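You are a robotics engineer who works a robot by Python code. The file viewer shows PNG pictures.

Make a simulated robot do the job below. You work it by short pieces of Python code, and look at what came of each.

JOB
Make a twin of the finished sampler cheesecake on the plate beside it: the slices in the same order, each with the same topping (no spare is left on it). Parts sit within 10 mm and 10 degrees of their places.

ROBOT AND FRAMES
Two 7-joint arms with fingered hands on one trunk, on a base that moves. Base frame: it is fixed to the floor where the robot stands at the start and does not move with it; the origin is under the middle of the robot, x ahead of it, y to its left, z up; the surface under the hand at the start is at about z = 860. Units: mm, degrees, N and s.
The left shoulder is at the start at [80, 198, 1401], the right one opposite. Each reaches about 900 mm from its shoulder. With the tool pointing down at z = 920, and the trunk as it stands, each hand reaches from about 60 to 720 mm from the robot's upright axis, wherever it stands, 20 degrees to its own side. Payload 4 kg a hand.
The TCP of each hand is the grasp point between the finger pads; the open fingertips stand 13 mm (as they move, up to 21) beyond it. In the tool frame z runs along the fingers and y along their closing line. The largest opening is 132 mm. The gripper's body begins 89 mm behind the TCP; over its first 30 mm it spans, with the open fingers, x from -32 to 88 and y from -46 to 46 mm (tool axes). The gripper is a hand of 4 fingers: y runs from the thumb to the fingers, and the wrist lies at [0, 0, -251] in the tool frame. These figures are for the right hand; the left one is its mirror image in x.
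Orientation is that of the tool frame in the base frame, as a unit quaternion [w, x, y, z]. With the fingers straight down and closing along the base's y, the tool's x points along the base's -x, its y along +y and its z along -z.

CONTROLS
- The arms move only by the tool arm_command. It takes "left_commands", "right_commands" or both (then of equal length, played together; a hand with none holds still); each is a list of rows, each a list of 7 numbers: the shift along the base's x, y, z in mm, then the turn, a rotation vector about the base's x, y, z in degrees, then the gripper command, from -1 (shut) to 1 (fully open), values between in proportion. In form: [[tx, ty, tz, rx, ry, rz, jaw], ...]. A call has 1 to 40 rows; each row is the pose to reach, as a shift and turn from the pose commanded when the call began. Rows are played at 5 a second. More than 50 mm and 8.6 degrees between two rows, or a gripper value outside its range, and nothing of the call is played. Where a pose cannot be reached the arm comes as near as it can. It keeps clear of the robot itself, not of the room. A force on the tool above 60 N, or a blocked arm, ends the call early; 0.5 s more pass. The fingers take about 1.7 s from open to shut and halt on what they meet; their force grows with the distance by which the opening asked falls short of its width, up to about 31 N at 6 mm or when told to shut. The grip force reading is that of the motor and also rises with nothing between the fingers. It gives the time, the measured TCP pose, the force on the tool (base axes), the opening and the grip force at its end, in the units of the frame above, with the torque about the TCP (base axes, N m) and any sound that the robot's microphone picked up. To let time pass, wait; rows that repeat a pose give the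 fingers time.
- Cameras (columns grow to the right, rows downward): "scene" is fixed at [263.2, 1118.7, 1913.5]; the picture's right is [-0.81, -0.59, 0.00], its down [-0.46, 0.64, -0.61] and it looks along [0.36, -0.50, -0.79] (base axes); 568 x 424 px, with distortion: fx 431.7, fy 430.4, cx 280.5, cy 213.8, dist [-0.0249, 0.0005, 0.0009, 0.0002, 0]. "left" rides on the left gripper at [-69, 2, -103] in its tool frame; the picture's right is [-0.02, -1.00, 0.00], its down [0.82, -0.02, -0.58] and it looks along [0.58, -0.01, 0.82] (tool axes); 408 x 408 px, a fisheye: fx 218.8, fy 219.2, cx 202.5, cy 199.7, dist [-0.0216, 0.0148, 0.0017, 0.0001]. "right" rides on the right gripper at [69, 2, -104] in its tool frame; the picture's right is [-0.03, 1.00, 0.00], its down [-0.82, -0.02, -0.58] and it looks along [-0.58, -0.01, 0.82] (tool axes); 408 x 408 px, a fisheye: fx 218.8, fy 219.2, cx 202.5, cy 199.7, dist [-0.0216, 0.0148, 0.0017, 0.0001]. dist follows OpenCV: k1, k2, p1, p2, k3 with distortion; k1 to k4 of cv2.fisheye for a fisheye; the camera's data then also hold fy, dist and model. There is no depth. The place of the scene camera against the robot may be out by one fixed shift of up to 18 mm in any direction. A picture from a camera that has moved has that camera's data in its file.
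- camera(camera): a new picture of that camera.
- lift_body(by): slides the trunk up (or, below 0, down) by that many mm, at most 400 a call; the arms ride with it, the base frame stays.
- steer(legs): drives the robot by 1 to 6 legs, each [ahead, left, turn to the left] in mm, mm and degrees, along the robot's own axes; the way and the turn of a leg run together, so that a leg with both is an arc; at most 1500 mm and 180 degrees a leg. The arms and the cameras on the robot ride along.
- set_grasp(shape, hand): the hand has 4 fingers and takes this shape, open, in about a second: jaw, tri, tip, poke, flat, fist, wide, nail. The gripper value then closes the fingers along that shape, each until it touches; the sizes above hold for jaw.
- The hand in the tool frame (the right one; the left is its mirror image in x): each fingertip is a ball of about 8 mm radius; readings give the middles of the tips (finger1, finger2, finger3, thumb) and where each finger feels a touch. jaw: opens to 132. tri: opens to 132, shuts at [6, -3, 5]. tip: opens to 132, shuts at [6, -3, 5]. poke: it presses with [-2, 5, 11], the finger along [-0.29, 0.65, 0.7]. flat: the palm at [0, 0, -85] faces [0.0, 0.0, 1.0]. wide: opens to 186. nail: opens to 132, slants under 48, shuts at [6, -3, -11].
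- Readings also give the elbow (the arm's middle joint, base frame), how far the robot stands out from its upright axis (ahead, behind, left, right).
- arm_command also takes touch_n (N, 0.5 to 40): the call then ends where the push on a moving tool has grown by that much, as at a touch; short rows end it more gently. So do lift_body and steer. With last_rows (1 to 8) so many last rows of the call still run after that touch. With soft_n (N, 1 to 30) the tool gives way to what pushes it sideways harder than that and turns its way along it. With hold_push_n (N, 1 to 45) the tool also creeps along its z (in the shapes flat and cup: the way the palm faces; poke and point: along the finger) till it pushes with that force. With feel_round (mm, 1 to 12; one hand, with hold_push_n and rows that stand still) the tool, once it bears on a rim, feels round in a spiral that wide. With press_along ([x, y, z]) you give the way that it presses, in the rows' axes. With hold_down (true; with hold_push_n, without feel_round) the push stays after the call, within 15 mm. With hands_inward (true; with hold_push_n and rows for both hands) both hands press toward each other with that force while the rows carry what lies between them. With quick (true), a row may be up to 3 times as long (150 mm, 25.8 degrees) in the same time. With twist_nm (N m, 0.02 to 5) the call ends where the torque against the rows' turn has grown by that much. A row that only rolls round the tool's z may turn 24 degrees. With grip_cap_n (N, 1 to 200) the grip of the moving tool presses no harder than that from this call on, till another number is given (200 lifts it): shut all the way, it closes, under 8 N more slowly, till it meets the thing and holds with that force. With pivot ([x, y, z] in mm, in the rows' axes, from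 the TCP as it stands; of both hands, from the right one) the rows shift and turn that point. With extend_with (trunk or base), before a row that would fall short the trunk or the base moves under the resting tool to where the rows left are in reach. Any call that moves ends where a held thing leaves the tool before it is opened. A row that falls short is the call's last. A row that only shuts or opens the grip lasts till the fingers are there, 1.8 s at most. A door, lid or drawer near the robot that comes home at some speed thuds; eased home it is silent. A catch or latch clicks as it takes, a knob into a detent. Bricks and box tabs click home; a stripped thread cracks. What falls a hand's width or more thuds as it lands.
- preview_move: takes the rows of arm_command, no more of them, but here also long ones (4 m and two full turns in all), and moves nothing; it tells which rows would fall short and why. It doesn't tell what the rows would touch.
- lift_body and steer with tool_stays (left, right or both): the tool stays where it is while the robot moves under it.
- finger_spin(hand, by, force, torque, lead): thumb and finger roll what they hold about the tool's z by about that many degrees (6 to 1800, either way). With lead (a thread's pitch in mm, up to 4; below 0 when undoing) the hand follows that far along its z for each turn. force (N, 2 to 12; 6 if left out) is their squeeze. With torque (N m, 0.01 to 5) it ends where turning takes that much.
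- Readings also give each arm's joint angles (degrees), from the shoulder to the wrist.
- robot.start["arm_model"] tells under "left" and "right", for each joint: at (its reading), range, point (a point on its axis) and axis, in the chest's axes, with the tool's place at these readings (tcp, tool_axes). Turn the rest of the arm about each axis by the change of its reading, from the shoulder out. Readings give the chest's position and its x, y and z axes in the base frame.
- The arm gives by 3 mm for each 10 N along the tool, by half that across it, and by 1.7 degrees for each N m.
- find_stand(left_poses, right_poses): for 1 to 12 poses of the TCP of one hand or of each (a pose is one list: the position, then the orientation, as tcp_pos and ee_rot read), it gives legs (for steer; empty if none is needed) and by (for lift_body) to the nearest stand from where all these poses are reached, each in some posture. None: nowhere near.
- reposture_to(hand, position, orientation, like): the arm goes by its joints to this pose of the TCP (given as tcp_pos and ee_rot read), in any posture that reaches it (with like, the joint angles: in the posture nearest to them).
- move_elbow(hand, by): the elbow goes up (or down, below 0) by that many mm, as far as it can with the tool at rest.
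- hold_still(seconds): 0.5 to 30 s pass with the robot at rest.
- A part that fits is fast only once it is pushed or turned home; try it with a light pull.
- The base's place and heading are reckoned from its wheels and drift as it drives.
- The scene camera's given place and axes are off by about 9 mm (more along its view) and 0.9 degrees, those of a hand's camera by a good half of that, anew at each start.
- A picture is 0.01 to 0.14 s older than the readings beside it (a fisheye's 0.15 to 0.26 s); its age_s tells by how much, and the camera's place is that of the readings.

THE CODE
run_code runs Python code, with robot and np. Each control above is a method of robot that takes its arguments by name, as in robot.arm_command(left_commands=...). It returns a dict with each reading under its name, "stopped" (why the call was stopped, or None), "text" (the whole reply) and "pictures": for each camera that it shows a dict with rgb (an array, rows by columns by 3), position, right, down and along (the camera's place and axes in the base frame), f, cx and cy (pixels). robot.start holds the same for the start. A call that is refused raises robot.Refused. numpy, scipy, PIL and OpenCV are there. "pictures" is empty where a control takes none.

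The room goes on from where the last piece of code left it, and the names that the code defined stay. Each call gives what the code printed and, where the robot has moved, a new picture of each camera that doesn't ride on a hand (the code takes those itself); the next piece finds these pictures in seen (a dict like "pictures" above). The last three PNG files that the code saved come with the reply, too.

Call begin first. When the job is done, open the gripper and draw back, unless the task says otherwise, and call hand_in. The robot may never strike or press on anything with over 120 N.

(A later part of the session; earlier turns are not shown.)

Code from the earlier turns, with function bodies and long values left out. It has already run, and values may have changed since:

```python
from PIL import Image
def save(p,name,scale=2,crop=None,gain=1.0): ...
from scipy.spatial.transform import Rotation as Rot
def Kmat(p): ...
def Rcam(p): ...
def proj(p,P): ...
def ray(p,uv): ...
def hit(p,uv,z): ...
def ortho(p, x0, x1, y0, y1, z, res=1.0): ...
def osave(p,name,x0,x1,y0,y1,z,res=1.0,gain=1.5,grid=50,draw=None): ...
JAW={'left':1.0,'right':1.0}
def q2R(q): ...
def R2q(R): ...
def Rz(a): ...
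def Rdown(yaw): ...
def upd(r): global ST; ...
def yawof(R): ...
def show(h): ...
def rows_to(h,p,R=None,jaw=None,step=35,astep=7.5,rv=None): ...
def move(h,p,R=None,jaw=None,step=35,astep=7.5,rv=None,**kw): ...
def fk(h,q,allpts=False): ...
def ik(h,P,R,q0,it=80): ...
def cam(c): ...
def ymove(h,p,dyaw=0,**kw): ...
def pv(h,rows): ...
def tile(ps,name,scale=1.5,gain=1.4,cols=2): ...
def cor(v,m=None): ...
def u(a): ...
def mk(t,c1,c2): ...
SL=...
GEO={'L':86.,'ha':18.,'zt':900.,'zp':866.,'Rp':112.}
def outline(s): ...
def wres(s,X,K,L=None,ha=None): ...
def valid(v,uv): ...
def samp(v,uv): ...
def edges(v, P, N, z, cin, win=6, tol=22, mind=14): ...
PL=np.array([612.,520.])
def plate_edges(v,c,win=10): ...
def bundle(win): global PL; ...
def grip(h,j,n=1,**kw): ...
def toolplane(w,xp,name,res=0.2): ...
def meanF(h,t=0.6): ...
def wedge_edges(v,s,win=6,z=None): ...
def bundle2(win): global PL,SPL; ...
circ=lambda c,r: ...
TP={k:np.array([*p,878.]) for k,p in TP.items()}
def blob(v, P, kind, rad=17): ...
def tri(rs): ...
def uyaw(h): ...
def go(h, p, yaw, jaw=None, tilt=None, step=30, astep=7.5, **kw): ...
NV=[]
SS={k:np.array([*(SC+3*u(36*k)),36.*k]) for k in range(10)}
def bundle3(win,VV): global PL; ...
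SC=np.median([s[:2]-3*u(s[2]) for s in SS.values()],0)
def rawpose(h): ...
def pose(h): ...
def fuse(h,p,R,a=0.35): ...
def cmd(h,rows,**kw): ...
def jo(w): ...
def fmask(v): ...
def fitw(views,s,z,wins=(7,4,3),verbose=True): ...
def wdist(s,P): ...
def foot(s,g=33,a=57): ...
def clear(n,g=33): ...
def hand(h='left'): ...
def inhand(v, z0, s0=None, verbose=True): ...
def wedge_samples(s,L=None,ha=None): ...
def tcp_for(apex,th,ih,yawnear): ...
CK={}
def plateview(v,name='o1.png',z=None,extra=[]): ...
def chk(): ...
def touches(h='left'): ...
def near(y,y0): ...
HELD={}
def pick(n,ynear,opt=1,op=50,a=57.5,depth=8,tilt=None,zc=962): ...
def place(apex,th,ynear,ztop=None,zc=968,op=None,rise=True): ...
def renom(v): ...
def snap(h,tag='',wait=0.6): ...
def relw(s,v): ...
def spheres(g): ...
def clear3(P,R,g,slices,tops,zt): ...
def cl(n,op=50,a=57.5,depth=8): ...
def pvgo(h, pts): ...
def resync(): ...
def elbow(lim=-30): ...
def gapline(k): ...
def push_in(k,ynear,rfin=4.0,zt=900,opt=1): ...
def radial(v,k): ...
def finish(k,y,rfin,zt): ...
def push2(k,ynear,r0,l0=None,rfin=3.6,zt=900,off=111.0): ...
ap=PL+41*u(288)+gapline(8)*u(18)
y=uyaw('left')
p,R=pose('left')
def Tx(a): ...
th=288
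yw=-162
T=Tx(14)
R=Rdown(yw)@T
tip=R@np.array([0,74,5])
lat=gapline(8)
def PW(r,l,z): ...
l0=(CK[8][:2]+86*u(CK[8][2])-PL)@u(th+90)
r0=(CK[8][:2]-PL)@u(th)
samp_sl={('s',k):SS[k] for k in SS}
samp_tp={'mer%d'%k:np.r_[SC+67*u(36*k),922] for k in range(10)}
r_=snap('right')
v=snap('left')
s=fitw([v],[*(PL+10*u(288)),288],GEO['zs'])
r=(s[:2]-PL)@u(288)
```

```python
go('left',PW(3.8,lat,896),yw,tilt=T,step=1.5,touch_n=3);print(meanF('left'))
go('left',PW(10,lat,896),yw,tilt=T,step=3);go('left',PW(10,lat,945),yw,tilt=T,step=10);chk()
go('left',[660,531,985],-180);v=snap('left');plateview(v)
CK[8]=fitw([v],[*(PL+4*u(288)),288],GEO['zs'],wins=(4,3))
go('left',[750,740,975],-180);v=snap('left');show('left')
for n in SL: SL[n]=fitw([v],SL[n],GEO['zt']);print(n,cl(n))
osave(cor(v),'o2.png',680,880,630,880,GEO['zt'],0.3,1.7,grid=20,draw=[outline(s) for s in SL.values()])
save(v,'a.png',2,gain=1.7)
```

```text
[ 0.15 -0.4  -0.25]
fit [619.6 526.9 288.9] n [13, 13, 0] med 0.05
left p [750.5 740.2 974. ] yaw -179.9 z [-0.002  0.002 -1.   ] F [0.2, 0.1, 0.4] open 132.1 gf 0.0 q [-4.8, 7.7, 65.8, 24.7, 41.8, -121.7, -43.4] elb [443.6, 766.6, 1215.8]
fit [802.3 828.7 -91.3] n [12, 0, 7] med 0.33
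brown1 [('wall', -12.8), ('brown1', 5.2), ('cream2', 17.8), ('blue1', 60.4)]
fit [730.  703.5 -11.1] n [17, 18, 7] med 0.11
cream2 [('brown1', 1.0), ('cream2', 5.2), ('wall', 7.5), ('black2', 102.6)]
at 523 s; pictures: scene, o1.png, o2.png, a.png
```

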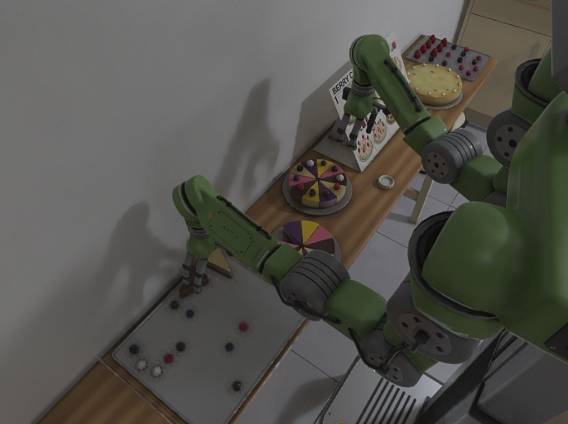

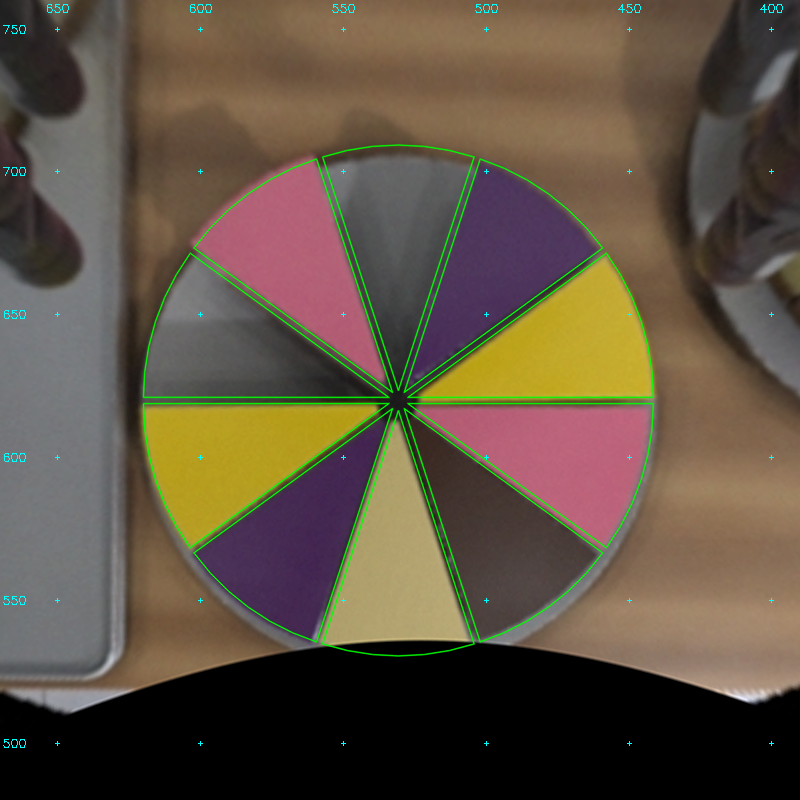

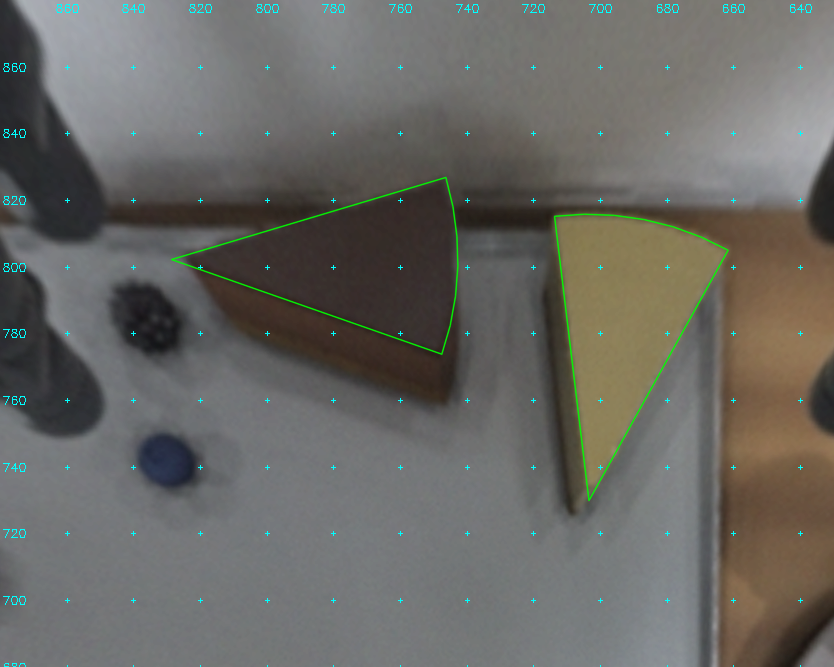

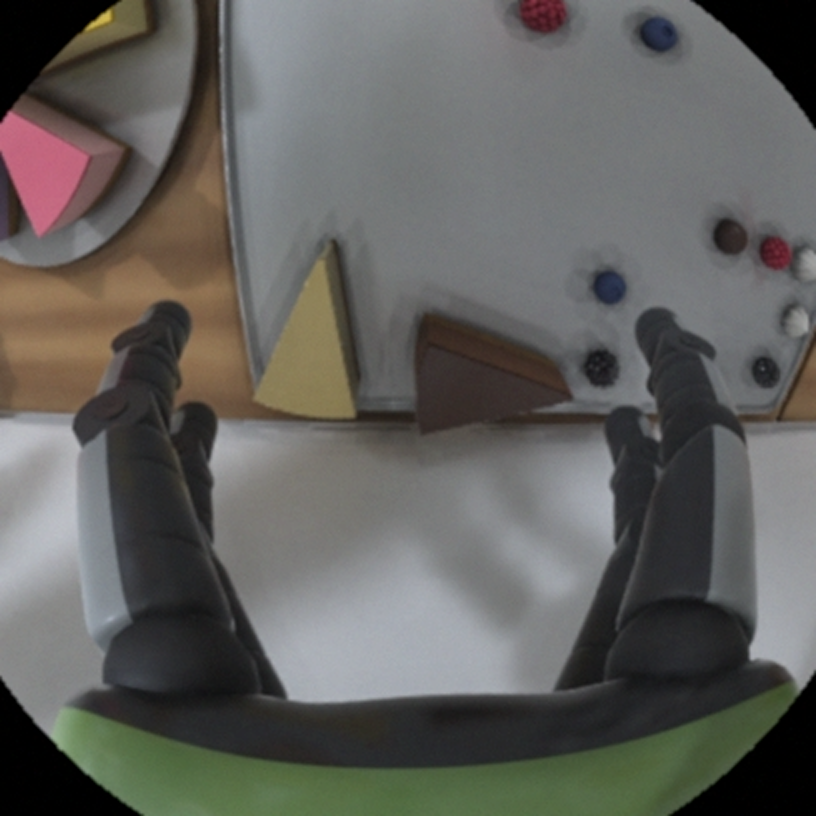

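```python
s=SL['cream2'];y=near(s[2]-90,-100)
PP=lambda d,z:np.r_[s[:2]+(92+d-74)*u(s[2]),z]
print(clear3(PP(6,897),Rdown(y),74,SL,TP,GEO['zt']),PP(6,897))
go('left',PP(6,950),y,jaw=1,step=20);chk();show('left')
go('left',PP(6,920),y,step=6,touch_n=3.5);chk()
go('left',PP(6,893),y,step=3,touch_n=3.5);chk();hand();a=snap('left')
go('left',PP(-75,891),y,step=4,touch_n=5);chk();hand();b=snap('left')
go('left',PP(-69,891),y,step=3);go('left',PP(-69,962),y,step=15);c=snap('left')
t=s.copy();t[:2]-=75*u(s[2]);SL['cream2']=fitw([b,c],t,GEO['zt'],wins=(10,7,4,3));print(t,cl('cream2'))
tile([a,b,c],'t.png',scale=1.25,gain=1.7,cols=3)
```

```text
[('cream2', 5.5), ('wall', 8.7), ('brown1', 35.2), ('rasp2', 75.4)] [753.53223572 698.8385758  897.        ]
left p [753.1 698.7 950.3] yaw -101.2 z [-0.    -0.001 -1.   ] F [0.8, -1.0, -0.2] open 132.1 gf 0.1 q [-9.4, 10.4, 69.1, 10.8, 35.6, -109.8, 33.4] elb [448.8, 750.2, 1241.2]
 tips [[-18.0, 73.9, 6.7], [18.0, 73.5, 5.2], [17.8, -73.9, 4.4], [-18.5, -73.8, 7.1]] open 132.1 gf 0.1 F [1.3, 0.1, 0.6] []
 tips [[-18.5, 75.2, 4.8], [18.0, 73.5, 5.2], [17.8, -73.9, 4.4], [-18.5, -73.8, 7.1]] open 132.1 gf 0.0 F [0.7, -0.6, 0.2] ['left_touch: [[-17.6, 63.0, -10.9], [17.0, 63.4, -10.6], -, -]']
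fit [652.9 718.7 -11.1] n [30, 18, 10] med 0.27
[656.37692799 717.8608307  -11.07793145] [('cream2', 5.2), ('brown1', 13.1), ('wall', 84.6), ('blue1', 89.1)]
at 539 s; pictures: scene, t.png
```

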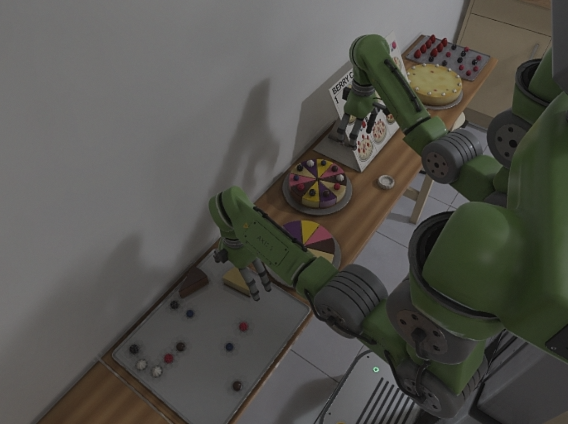

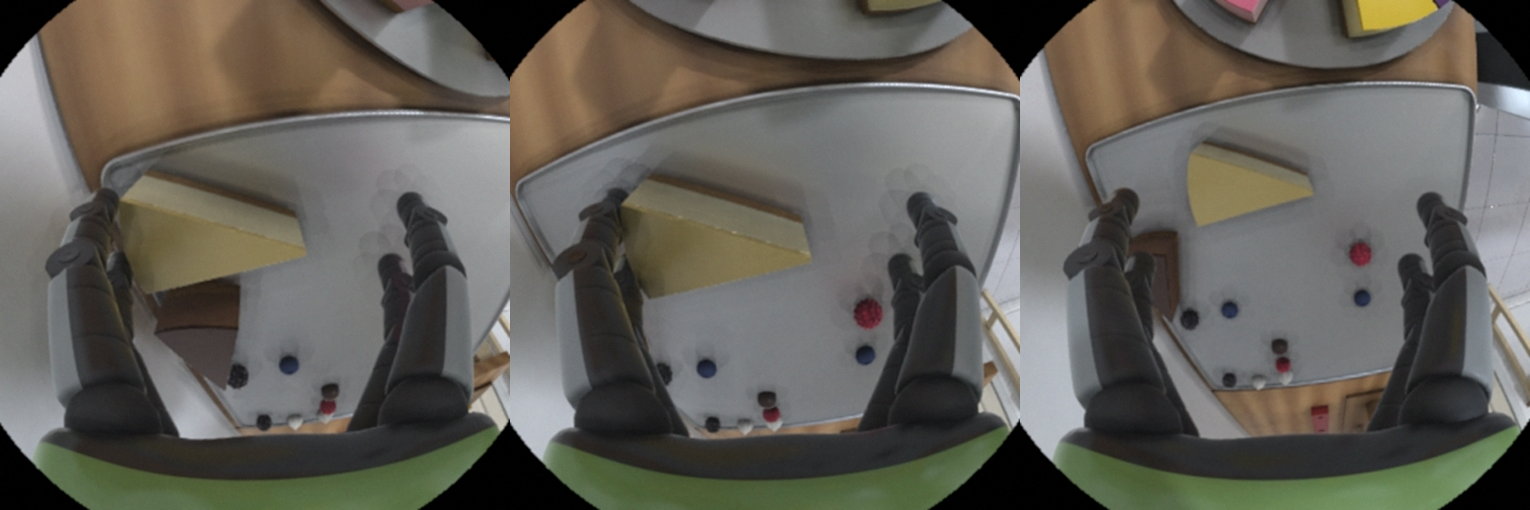

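```python
_grip=grip
def grip(h,j,n=1,**kw):
    if kw.get('grip_cap_n')==6: kw['grip_cap_n']=7; r=_grip(h,j,n,**kw); return _grip(h,j,6)
    return _grip(h,j,n,**kw)
b,c=pick('cream2',-191);show('left')
tile([b,c],'t.png',scale=1.2,gain=1.7)
ap=PL+41*u(0)+gapline(0)*u(90);print(gapline(0))
v,CK[0]=place(ap,0,-180,op=46);del SL['cream2'];show('left');plateview(v)
```

```text
fit [652.5 719.2 -11.6] n [18, 17, 10] med 0.12
 tips [[-17.6, 26.1, 4.7], [17.9, 6.4, 3.9], [18.5, -5.6, 3.8], [-19.3, -23.9, 5.3]] open 22.2 gf 5.7 F [1.3, -0.4, -0.1] ['left_touch: [[-16.6, 20.2, 5.5], -, -, [-17.1, -18.1, 5.0]]']
fit [652.9 718.7 -12.2] n [8, 9, 0] med 0.04
fit [652.9 719.5 -12.4] n [8, 9, 0] med 0.12
 tips [[-17.1, 24.8, 6.1], [18.1, 5.1, 3.6], [18.6, -6.0, 4.0], [-19.3, -23.9, 5.3]] open 22.0 gf 6.6 F [0.8, 0.3, -1.0] ['left_touch: [[-16.7, 19.5, 5.2], -, -, [-16.8, -19.2, 5.0]]']
in hand [ 76.2  -0.3 179.1] [ 75.4  -0.8 179. ]
left p [726.7 703.9 961.7] yaw 168.7 z [-0.001  0.002 -1.   ] F [0.8, 0.3, -1.0] open 22.0 gf 6.6 q [-9.5, 1.2, 71.0, 24.9, 40.5, -119.8, -51.3] elb [420.2, 755.5, 1215.1]
-0.2183283952577958
fit [ 6.612e+02  5.298e+02 -1.000e-01] n [8, 9, 0] med 0.04
STOPPED: stopped in row 9 (left hand): the force on the tool changed by as much as was asked; the commanded pose now lies on the row's line, as far along as the tool got
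down at 0.4471828902692323
[0.24 0.54 0.36]
 tips [[-18.6, 32.0, 4.9], [17.9, 29.5, 5.3], [18.5, -29.5, 5.1], [-19.3, -31.0, 5.7]] open 47.0 gf 0.1 F [0.6, -1.5, 0.5] []
fit [ 6.610e+02  5.297e+02 -2.000e-01] n [18, 17, 10] med 0.18
err [-0.  -0.8 -0.2]
left p [737.  530.2 965.9] yaw -178.9 z [ 0.001 -0.002 -1.   ] F [0.6, 0.2, -0.1] open 46.5 gf 0.1 q [-27.4, 23.5, 55.8, 11.9, 36.1, -110.8, -25.7] elb [460.0, 672.6, 1250.3]
at 567 s; pictures: scene, t.png, o1.png
```

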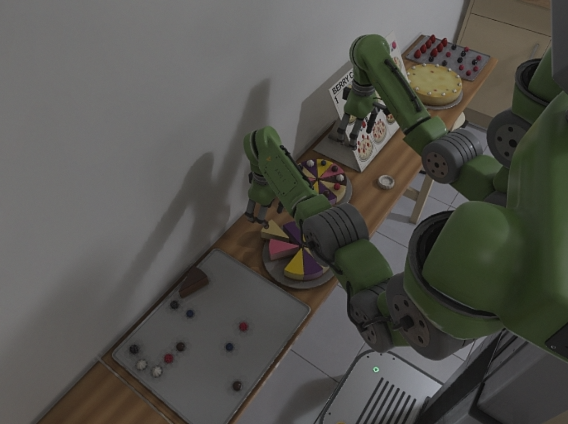

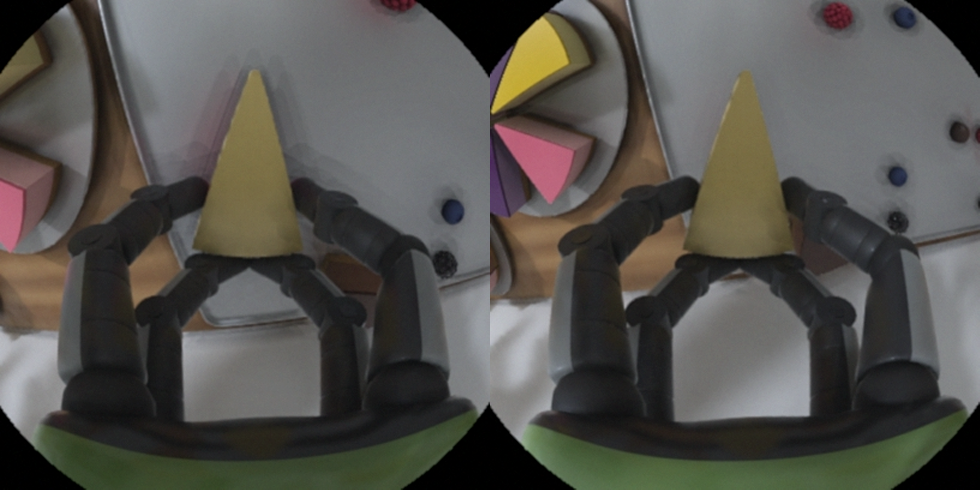

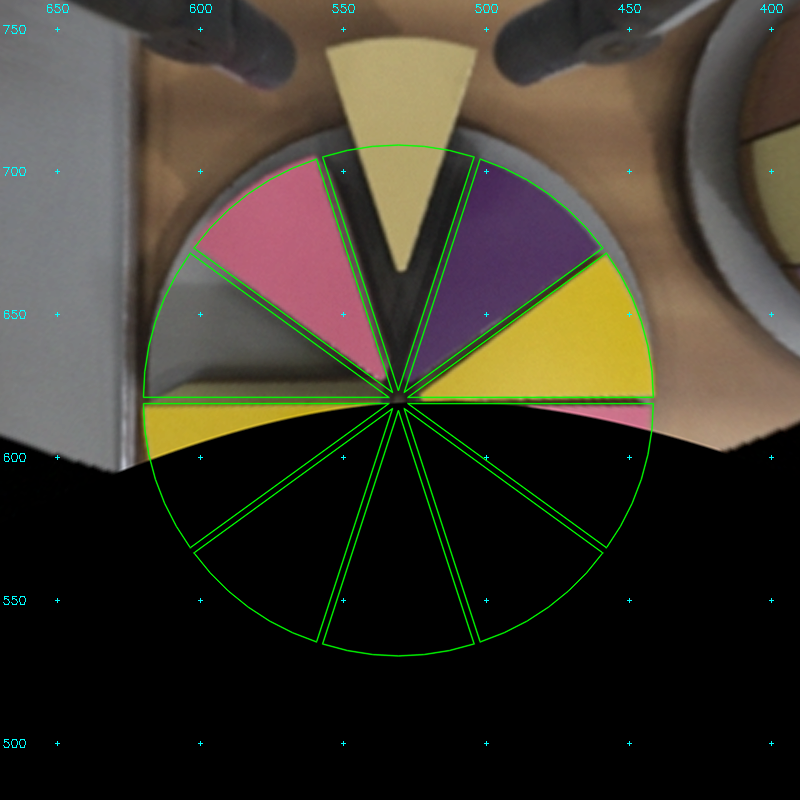

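```python
def pushw(k,ynear,rfin=3.7):
    th=36*k;yw=near(th-90,ynear);T=Tx(14);R=Rdown(yw)@T;tip=R@np.array([0,74,5]);lat=gapline(k)
    PW=lambda r,l,z:np.r_[PL+(r+92)*u(th)+l*u(th+90),z]-tip
    l0=(CK[k][:2]+86*u(CK[k][2])-PL)@u(th+90);r0=(CK[k][:2]-PL)@u(th);print(r0,l0,lat)
    go('left',PW(r0+7,l0,950),yw,tilt=T,jaw=1,step=20);chk();grip('left',1,2);show('left')
    go('left',PW(r0+7,l0,925),yw,tilt=T,step=10);chk()
    go('left',PW(r0+7,l0,896),yw,tilt=T,step=4,touch_n=3.5);chk()
    go('left',PW(10,lat,896),yw,tilt=T,step=2.5,touch_n=4);chk();a=snap('left')
    go('left',PW(rfin,lat,896),yw,tilt=T,step=1.5,touch_n=3);print(meanF('left'));b=snap('left')
    go('left',PW(10,lat,896),yw,tilt=T,step=3);go('left',PW(10,lat,945),yw,tilt=T,step=10);chk()
    CK[k]=np.r_[PL+rfin*u(th)+lat*u(th+90),th]
    return a,b
a,b=pushw(0,-90)
go('left',[620,490,985],-90);v=snap('left');plateview(v);tile([a,b],'t.png',scale=1.5,gain=1.6)
```

```text
40.980291740686084 -1.2772606764940442 -0.2183283952577958
left p [689.4 529.9 974.2] yaw -90.0 z [-0.243  0.002 -0.97 ] F [0.1, -0.4, 0.2] open 131.8 gf 0.0 q [-26.9, 30.3, 54.9, 1.1, 48.5, -122.6, 69.5] elb [481.1, 667.2, 1275.4]
[ 0.18  0.04 -0.29]
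at 584 s; pictures: scene, o1.png, t.png
```

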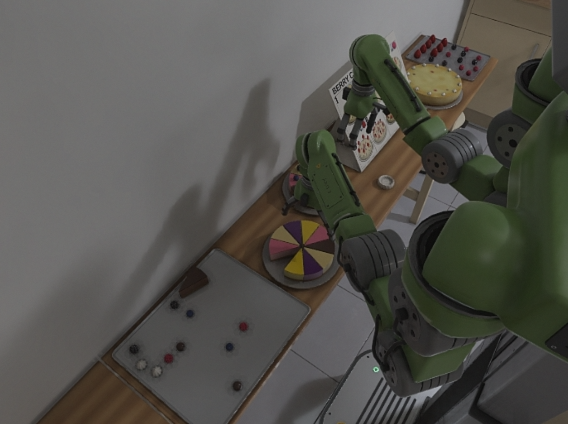

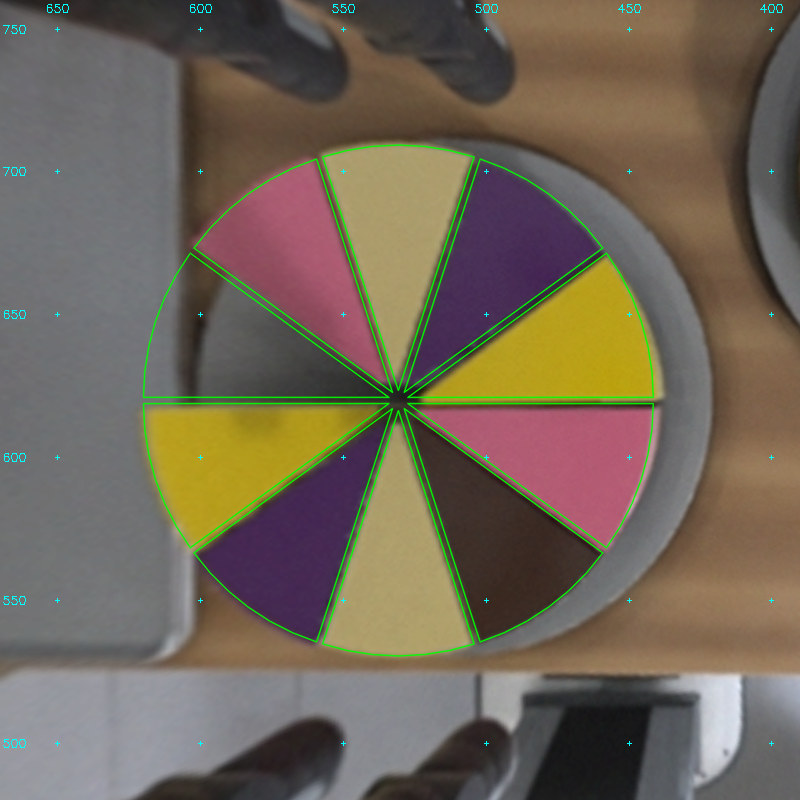

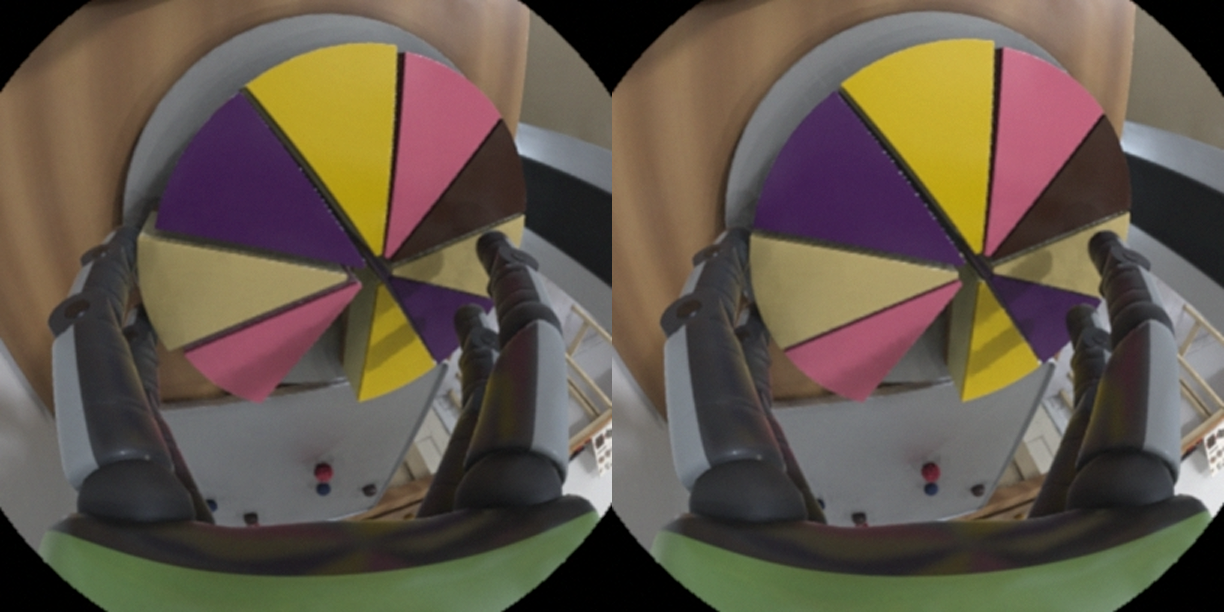

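```python
s=np.array([802.4,830.,-92.]);SL['brown1']=s;f=s[2]+18;y=f
PP=lambda d,z:np.r_[s[:2]+49*u(f)+(8+d-74)*u(f+90),z]
print(clear3(PP(5,901),Rdown(y),74,SL,TP,GEO['zt']),PP(5,901))
go('left',[700,740,975],y,jaw=1);chk()
go('left',PP(5,945),y,step=10,touch_n=4);chk();show('left');v=snap('left');print(fitw([v],s,GEO['zt']))
go('left',PP(5,920),y,step=5,touch_n=3.5);chk()
go('left',PP(5,899),y,step=2.5,touch_n=3);chk();hand();a=snap('left')
go('left',PP(-10,899),y,step=3,touch_n=5);chk()
go('left',PP(-75,896),y,step=4,touch_n=5);chk();hand();b=snap('left')
go('left',PP(-69,896),y,step=3);go('left',PP(-69,962),y,step=15);c=snap('left')
t=s.copy();t[:2]-=77*u(f+90);SL['brown1']=fitw([c],t,GEO['zt'],wins=(10,7,4,3));print(t,cl('brown1'))
tile([a,b,c],'t.png',scale=1.25,gain=1.7,cols=3)
osave(cor(c),'o2.png',620,860,660,880,GEO['zt'],0.33,1.7,grid=20,draw=[outline(s) for s in SL.values()])
```

```text
[('brown1', 4.7), ('wall', 5.0), ('black2', 38.3), ('rasp2', 55.1)] [757.26926698 766.08429819 901.        ]
left p [757.2 765.9 944.5] yaw -74.0 z [-0.001  0.    -1.   ] F [-0.7, 0.7, -0.3] open 131.8 gf 0.1 q [-1.8, 10.4, 68.9, 10.1, 34.8, -108.5, 52.5] elb [451.4, 775.6, 1236.9]
fit [803.4 828.  -92. ] n [16, 16, 0] med 0.09
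[803.36623846 828.04995417 -92.04638767]
 tips [[-18.6, 74.3, 5.1], [18.6, 73.9, 4.2], [17.9, -74.1, 5.3], [-19.3, -74.2, 4.9]] open 131.8 gf 0.0 F [-0.2, -0.4, -0.4] []
 tips [[-18.6, 74.3, 5.1], [18.6, 73.9, 4.2], [17.9, -74.1, 5.3], [-19.3, -74.2, 4.9]] open 131.8 gf 0.0 F [0.9, -0.5, -0.9] []
fit [728.3 806.9 -91.7] n [18, 18, 1] med 0.06
[728.38284941 808.7759236  -92.        ] [('brown1', 5.2), ('wall', 61.6), ('rasp2', 66.7), ('blue1', 81.9)]
at 604 s; pictures: scene, t.png, o2.png
```

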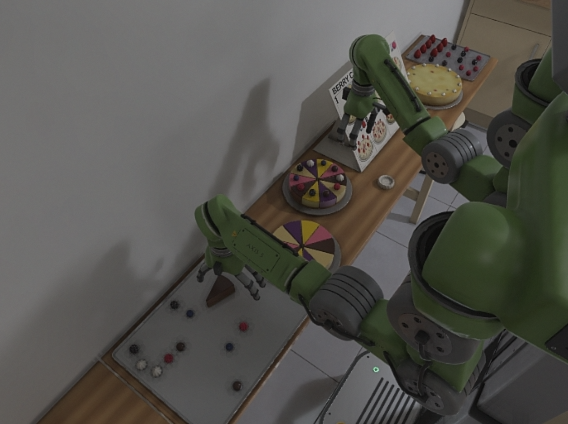

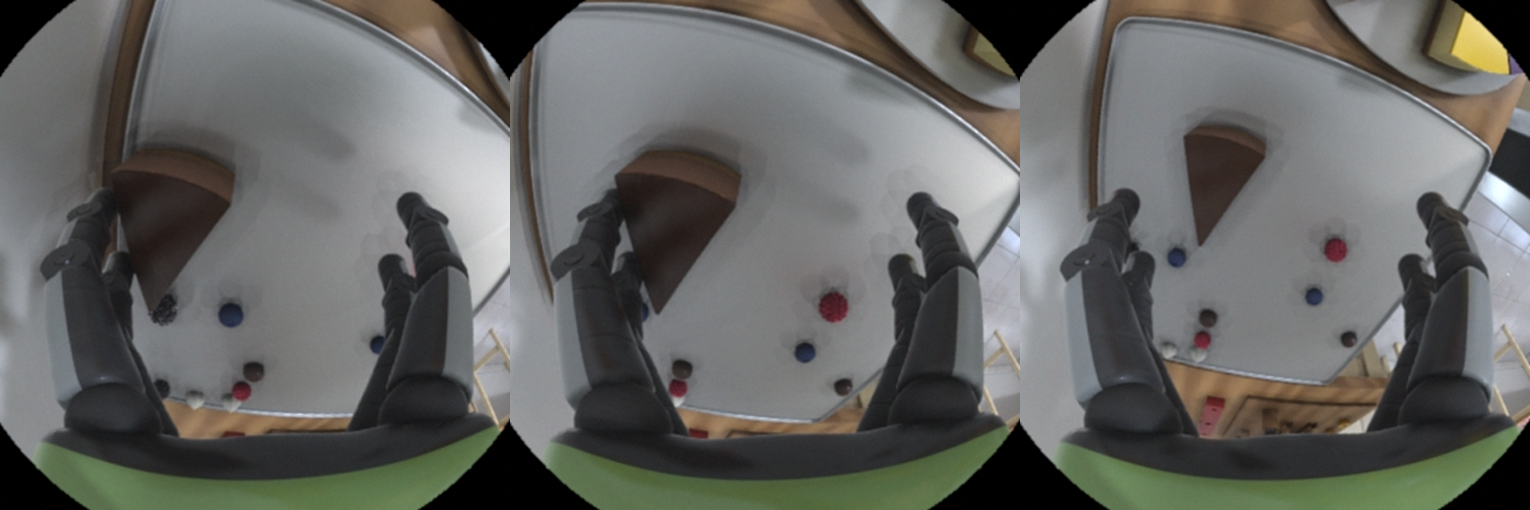

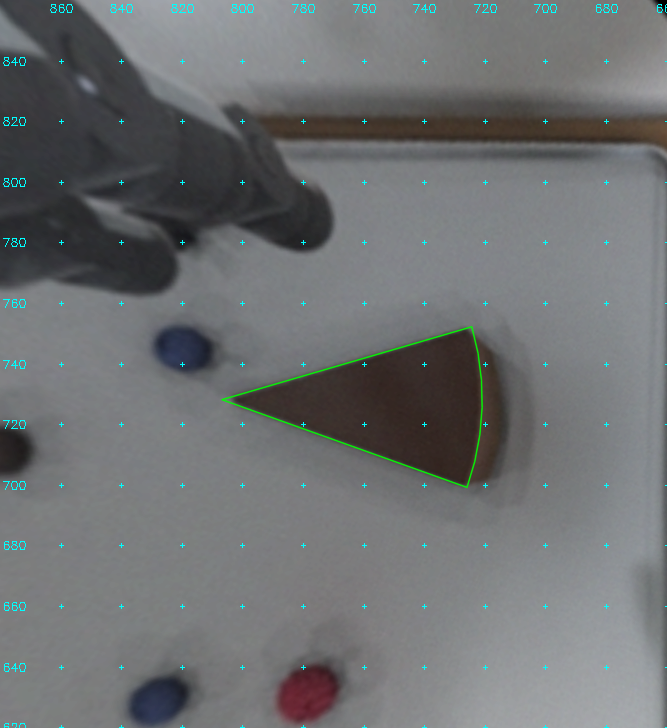

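```python
go('left',[700,735,970],-180,jaw=jo(50));chk()
b,c=pick('brown1',-272);show('left')
tile([b,c],'t.png',scale=1.2,gain=1.7)
go('left',[680,700,968],-200,step=20);chk()
ap=PL+41*u(72)+gapline(2)*u(162);print(gapline(2))
v,CK[2]=place(ap,72,-108,op=46);del SL['brown1'];show('left');plateview(v)
```

```text
fit [728.7 809.1 -91.9] n [16, 18, 0] med 0.07
 tips [[-18.7, 26.0, 5.7], [18.4, 3.3, 6.4], [17.8, -8.0, 4.5], [-18.6, -24.2, 4.7]] open 20.5 gf 7.1 F [-0.1, 0.5, -0.5] ['left_touch: [[-16.9, 20.8, 5.1], -, -, [-17.4, -18.5, 5.1]]']
fit [728.5 807.6 -92.5] n [6, 9, 0] med 0.05
fit [728.4 807.2 -92.3] n [6, 9, 0] med 0.06
 tips [[-18.7, 26.0, 5.7], [18.4, 3.3, 6.4], [17.8, -8.0, 4.5], [-18.6, -24.2, 4.7]] open 20.3 gf 7.0 F [0.4, 0.5, -1.6] ['left_touch: [[-16.6, 19.3, 5.5], -, -, [-17.1, -17.8, 5.0]]']
in hand [ 7.570e+01 -1.000e-01  1.793e+02] [7.550e+01 1.000e-01 1.795e+02]
left p [726.2 731.6 962.7] yaw 88.2 z [-0.002 -0.003 -1.   ] F [0.4, 0.5, -1.6] open 20.3 gf 7.0 q [-5.9, 2.0, 61.5, 38.5, 45.9, -127.8, -130.4] elb [420.7, 762.1, 1186.9]
0.6530906701244872
fit [626.3 571.9  62.6] n [7, 8, 0] med 1.10
Traceback (most recent call last):
  File "code60", line 7, in <module>
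    v,CK[2]=place(ap,72,-108,op=46);del SL['brown1'];show('left');plateview(v)
            ~~~~~^^^^^^^^^^^^^^^^^^
  File "code24", line 46, in place
    assert np.linalg.norm(s[:2]-apex)<4 and abs(s[2]-th)<3
           ^^^^^^^^^^^^^^^^^^^^^^^^^^^^^^^^^^^^^^^^^^^^^^^
AssertionError
at 627 s; pictures: scene, t.png
```

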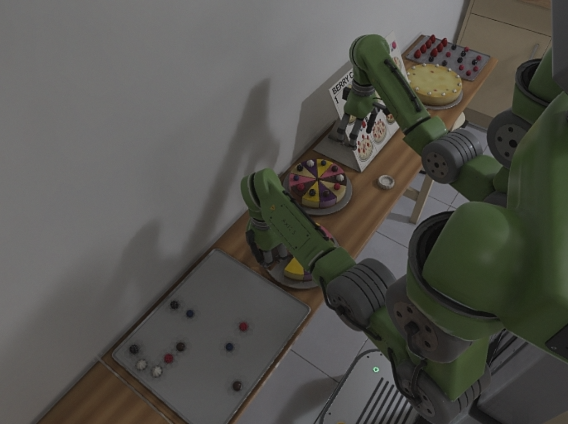

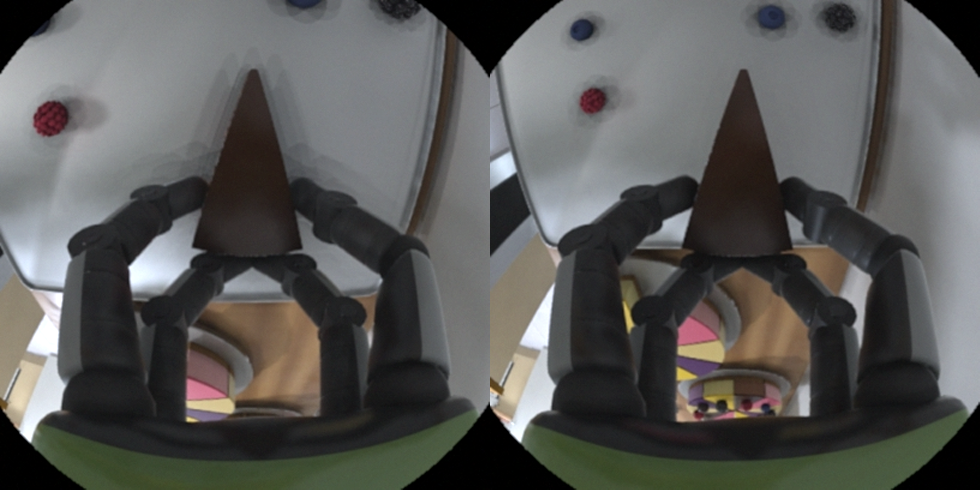

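```python
v=snap('left');hand();show('left');tile([c,v],'t.png',scale=1.8,gain=1.9)
```

```text
tips [[-17.8, 24.5, 4.7], [18.4, 3.3, 6.4], [17.8, -8.0, 4.5], [-18.6, -24.2, 4.7]] open 20.4 gf 7.0 F [-0.1, 0.2, -0.4] ['left_touch: [[-16.9, 19.5, 5.3], -, -, [-16.4, -19.3, 3.9]]']
left p [655.3 643.1 969. ] yaw -107.5 z [ 0.001  0.003 -1.   ] F [-0.1, 0.2, -0.4] open 20.4 gf 7.0 q [-19.1, -18.0, 95.1, 17.0, 38.1, -115.2, 39.5] elb [361.3, 743.9, 1235.6]
at 628 s; pictures: scene, t.png
```

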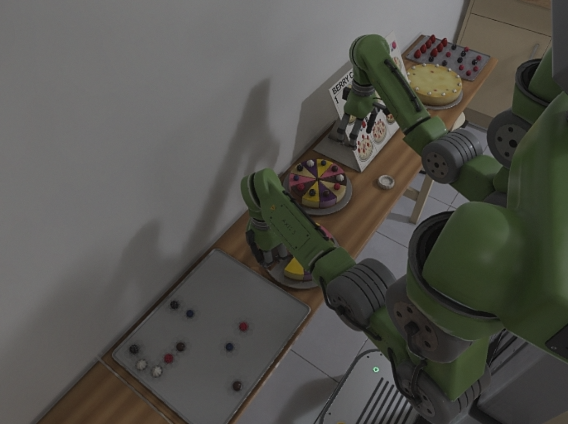

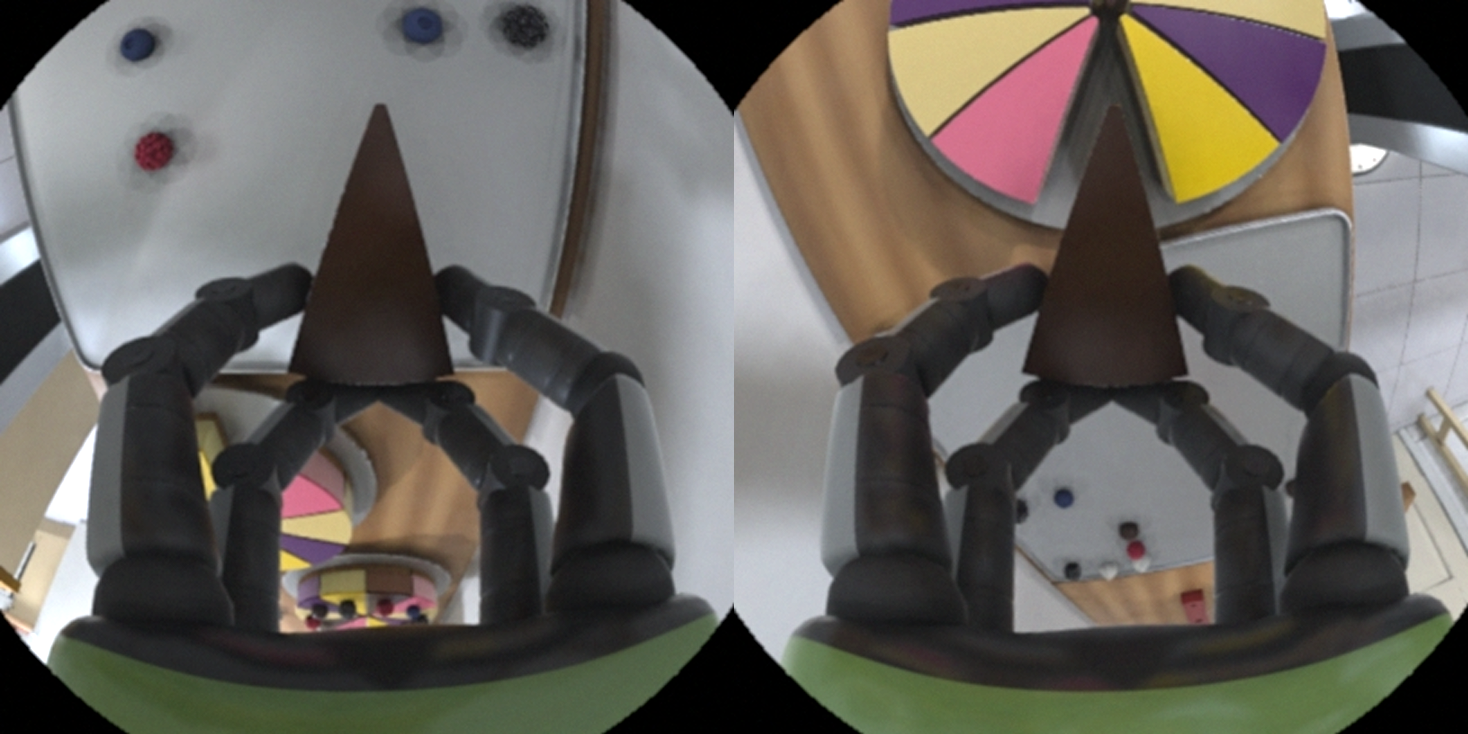

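```python
rel=HELD['rel'];y=near(72-rel[2],-108);xy=ap-rel[0]*u(y)-rel[1]*u(y+90);z=912.3+HELD['dz']
go('left',[*xy,z+6],y,step=5,touch_n=3.5);chk()
go('left',[*xy,z-4],y,step=1,touch_n=2.5);print('down at',pose('left')[0][2]-z);assert abs(pose('left')[0][2]-z)<4.5
for i in range(3):
    F=meanF('left')
    if F[2]>-0.2:break
    cmd('left',[[0,0,-0.7,0,0,0,-1]])
print(F);grip('left',jo(46),3);hand()
p,R=pose('left');go('left',p+[0,0,24],y,step=6);go('left',p+[0,0,62],y,step=20);v=snap('left')
CK[2]=np.r_[ap,72];del SL['brown1'];plateview(v,extra=[outline(CK[2])])
```

```text
STOPPED: stopped in row 10 (left hand): the force on the tool changed by as much as was asked; the commanded pose now lies on the row's line, as far along as the tool got
down at 0.6521741402692669
[0.19 0.83 0.1 ]
 tips [[-18.1, 31.2, 4.9], [17.9, 30.8, 5.2], [18.4, -30.8, 5.3], [-19.0, -30.8, 4.8]] open 45.5 gf 0.0 F [-0.1, -0.5, 0.2] []
at 639 s; pictures: scene, o1.png
```

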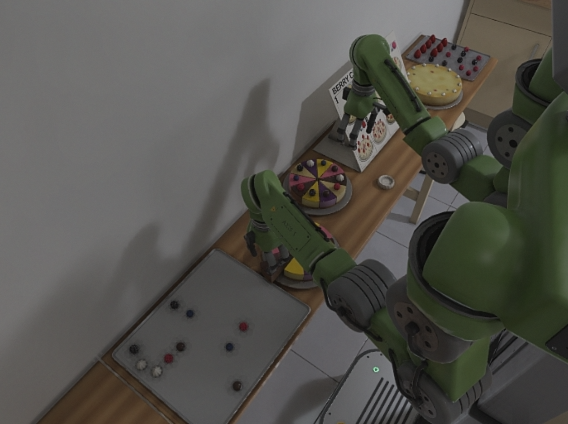

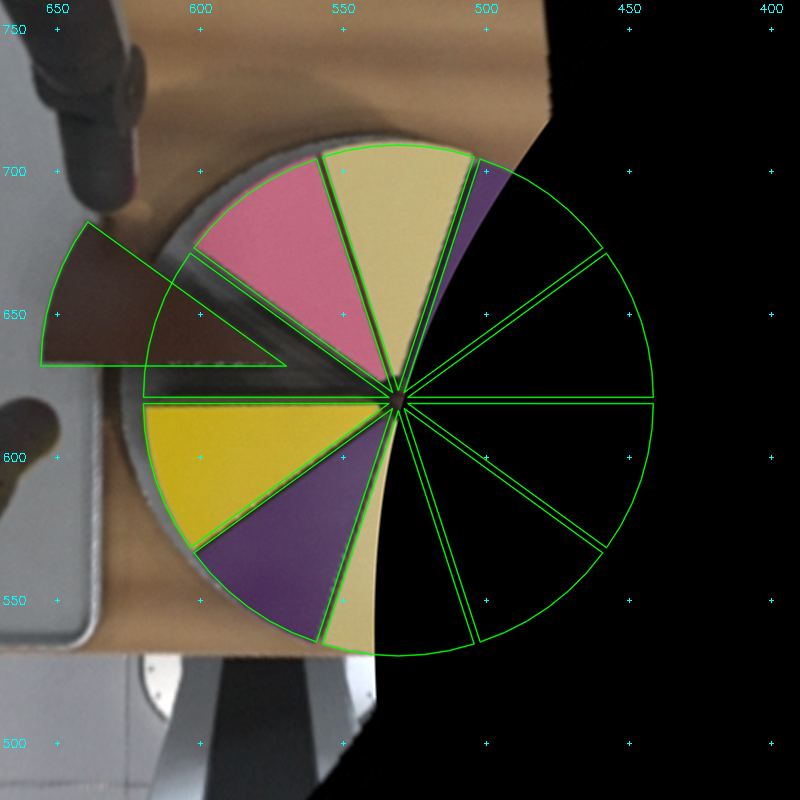

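```python
vs=push2(2,-108,41)
go('left',[660,531,985],-180,jaw=1);v=snap('left');plateview(v);tile([vs[0],vs[1],v],'t.png',scale=1.25,gain=1.6,cols=3)
```

```text
left p [668.2 681.5 940.2] yaw -107.9 z [-0.002 -0.003 -1.   ] F [-1.5, -0.3, -0.6] open 9.3 gf 0.1 q [-13.3, -16.2, 89.6, 17.6, 36.3, -110.8, 31.1] elb [370.0, 752.0, 1217.8]
[ 0.33  0.41 -0.11]
r tcp 115.07923758226022
at 657 s; pictures: scene, o1.png, t.png
```

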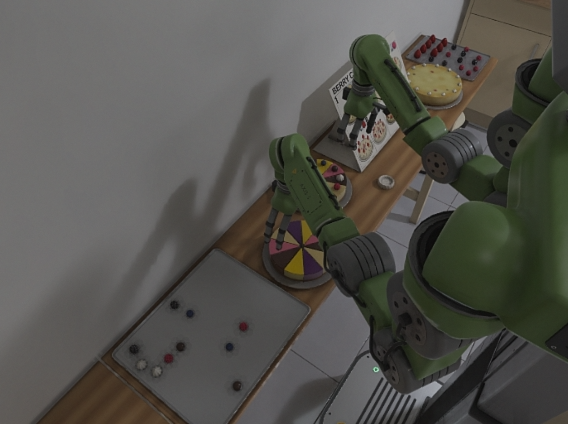

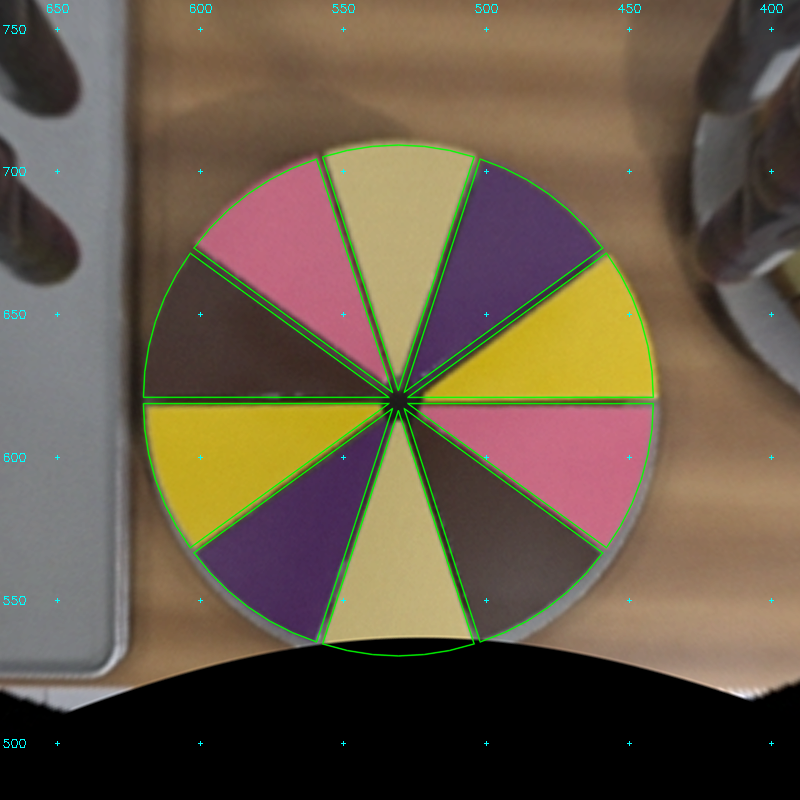

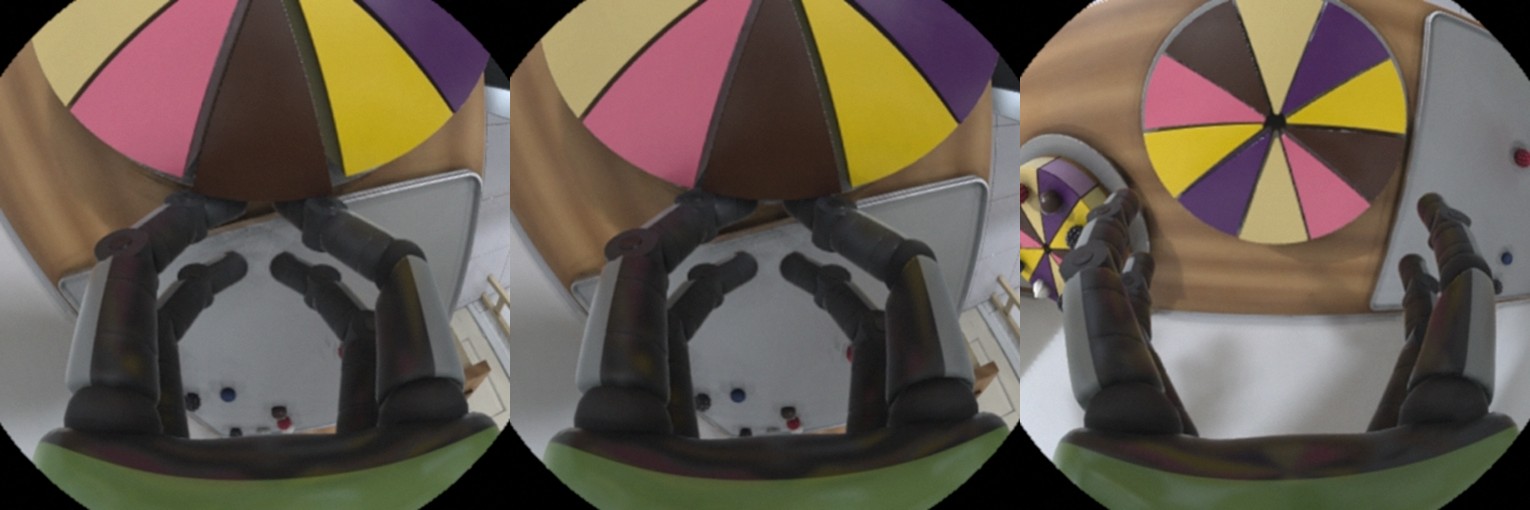

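```python
ims=[osave(cor(NV[i]),None,615,825,190,400,921,0.35,1.6,grid=0,draw=[circ(SC+67*u(36*k),11) for k in range(10)]) for i in(10,11,12,14)]
Image.fromarray(np.vstack([np.hstack(ims[:2]),np.hstack(ims[2:])])).save('o1.png')
go('left',[690,740,950],-180,jaw=jo(30));go('left',[690,740,890],-180,step=10);chk()
go('left',[690,740,872],-180,step=1.5,touch_n=2.5);print(pose('left')[0],meanF('left'));hand()
cmd('left',[[0,0,-1,0,0,0,JAW['left']]]);print(rawpose('left')[0],meanF('left'),rawpose('left')[0]);hand()
go('left',[690,740,900],-180,step=10)
go('left',[700,860,915],-90,jaw=1,step=15);a=snap('left')
save(a,'a.png',5,(90,130,320,290),1.8)
```

```text
STOPPED: stopped in row 10 (left hand): the force on the tool changed by as much as was asked; the commanded pose now lies on the row's line, as far along as the tool got
[689.7 739.  878.8] [ 0.11 -0.2   0.84]
 tips [[-17.9, 22.9, 4.7], [17.7, 23.5, 5.7], [18.0, -23.0, 4.5], [-19.1, -23.0, 4.9]] open 29.9 gf 0.0 F [-0.6, -0.5, 2.0] ['left_touch: [-, [18.5, 22.7, 15.2], -, -]']
[689.7 739.1 878.4] [ 0.52 -0.26  2.09] [689.7 739.1 878.5]
 tips [[-17.9, 22.9, 4.7], [17.8, 23.0, 4.8], [18.0, -23.0, 4.5], [-19.1, -23.0, 4.9]] open 29.7 gf 0.0 F [0.0, 0.1, 2.1] ['left_touch: [[-16.6, 21.8, 16.2], [18.7, 22.2, 15.3], -, -]']
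at 671 s; pictures: scene, o1.png, a.png
```

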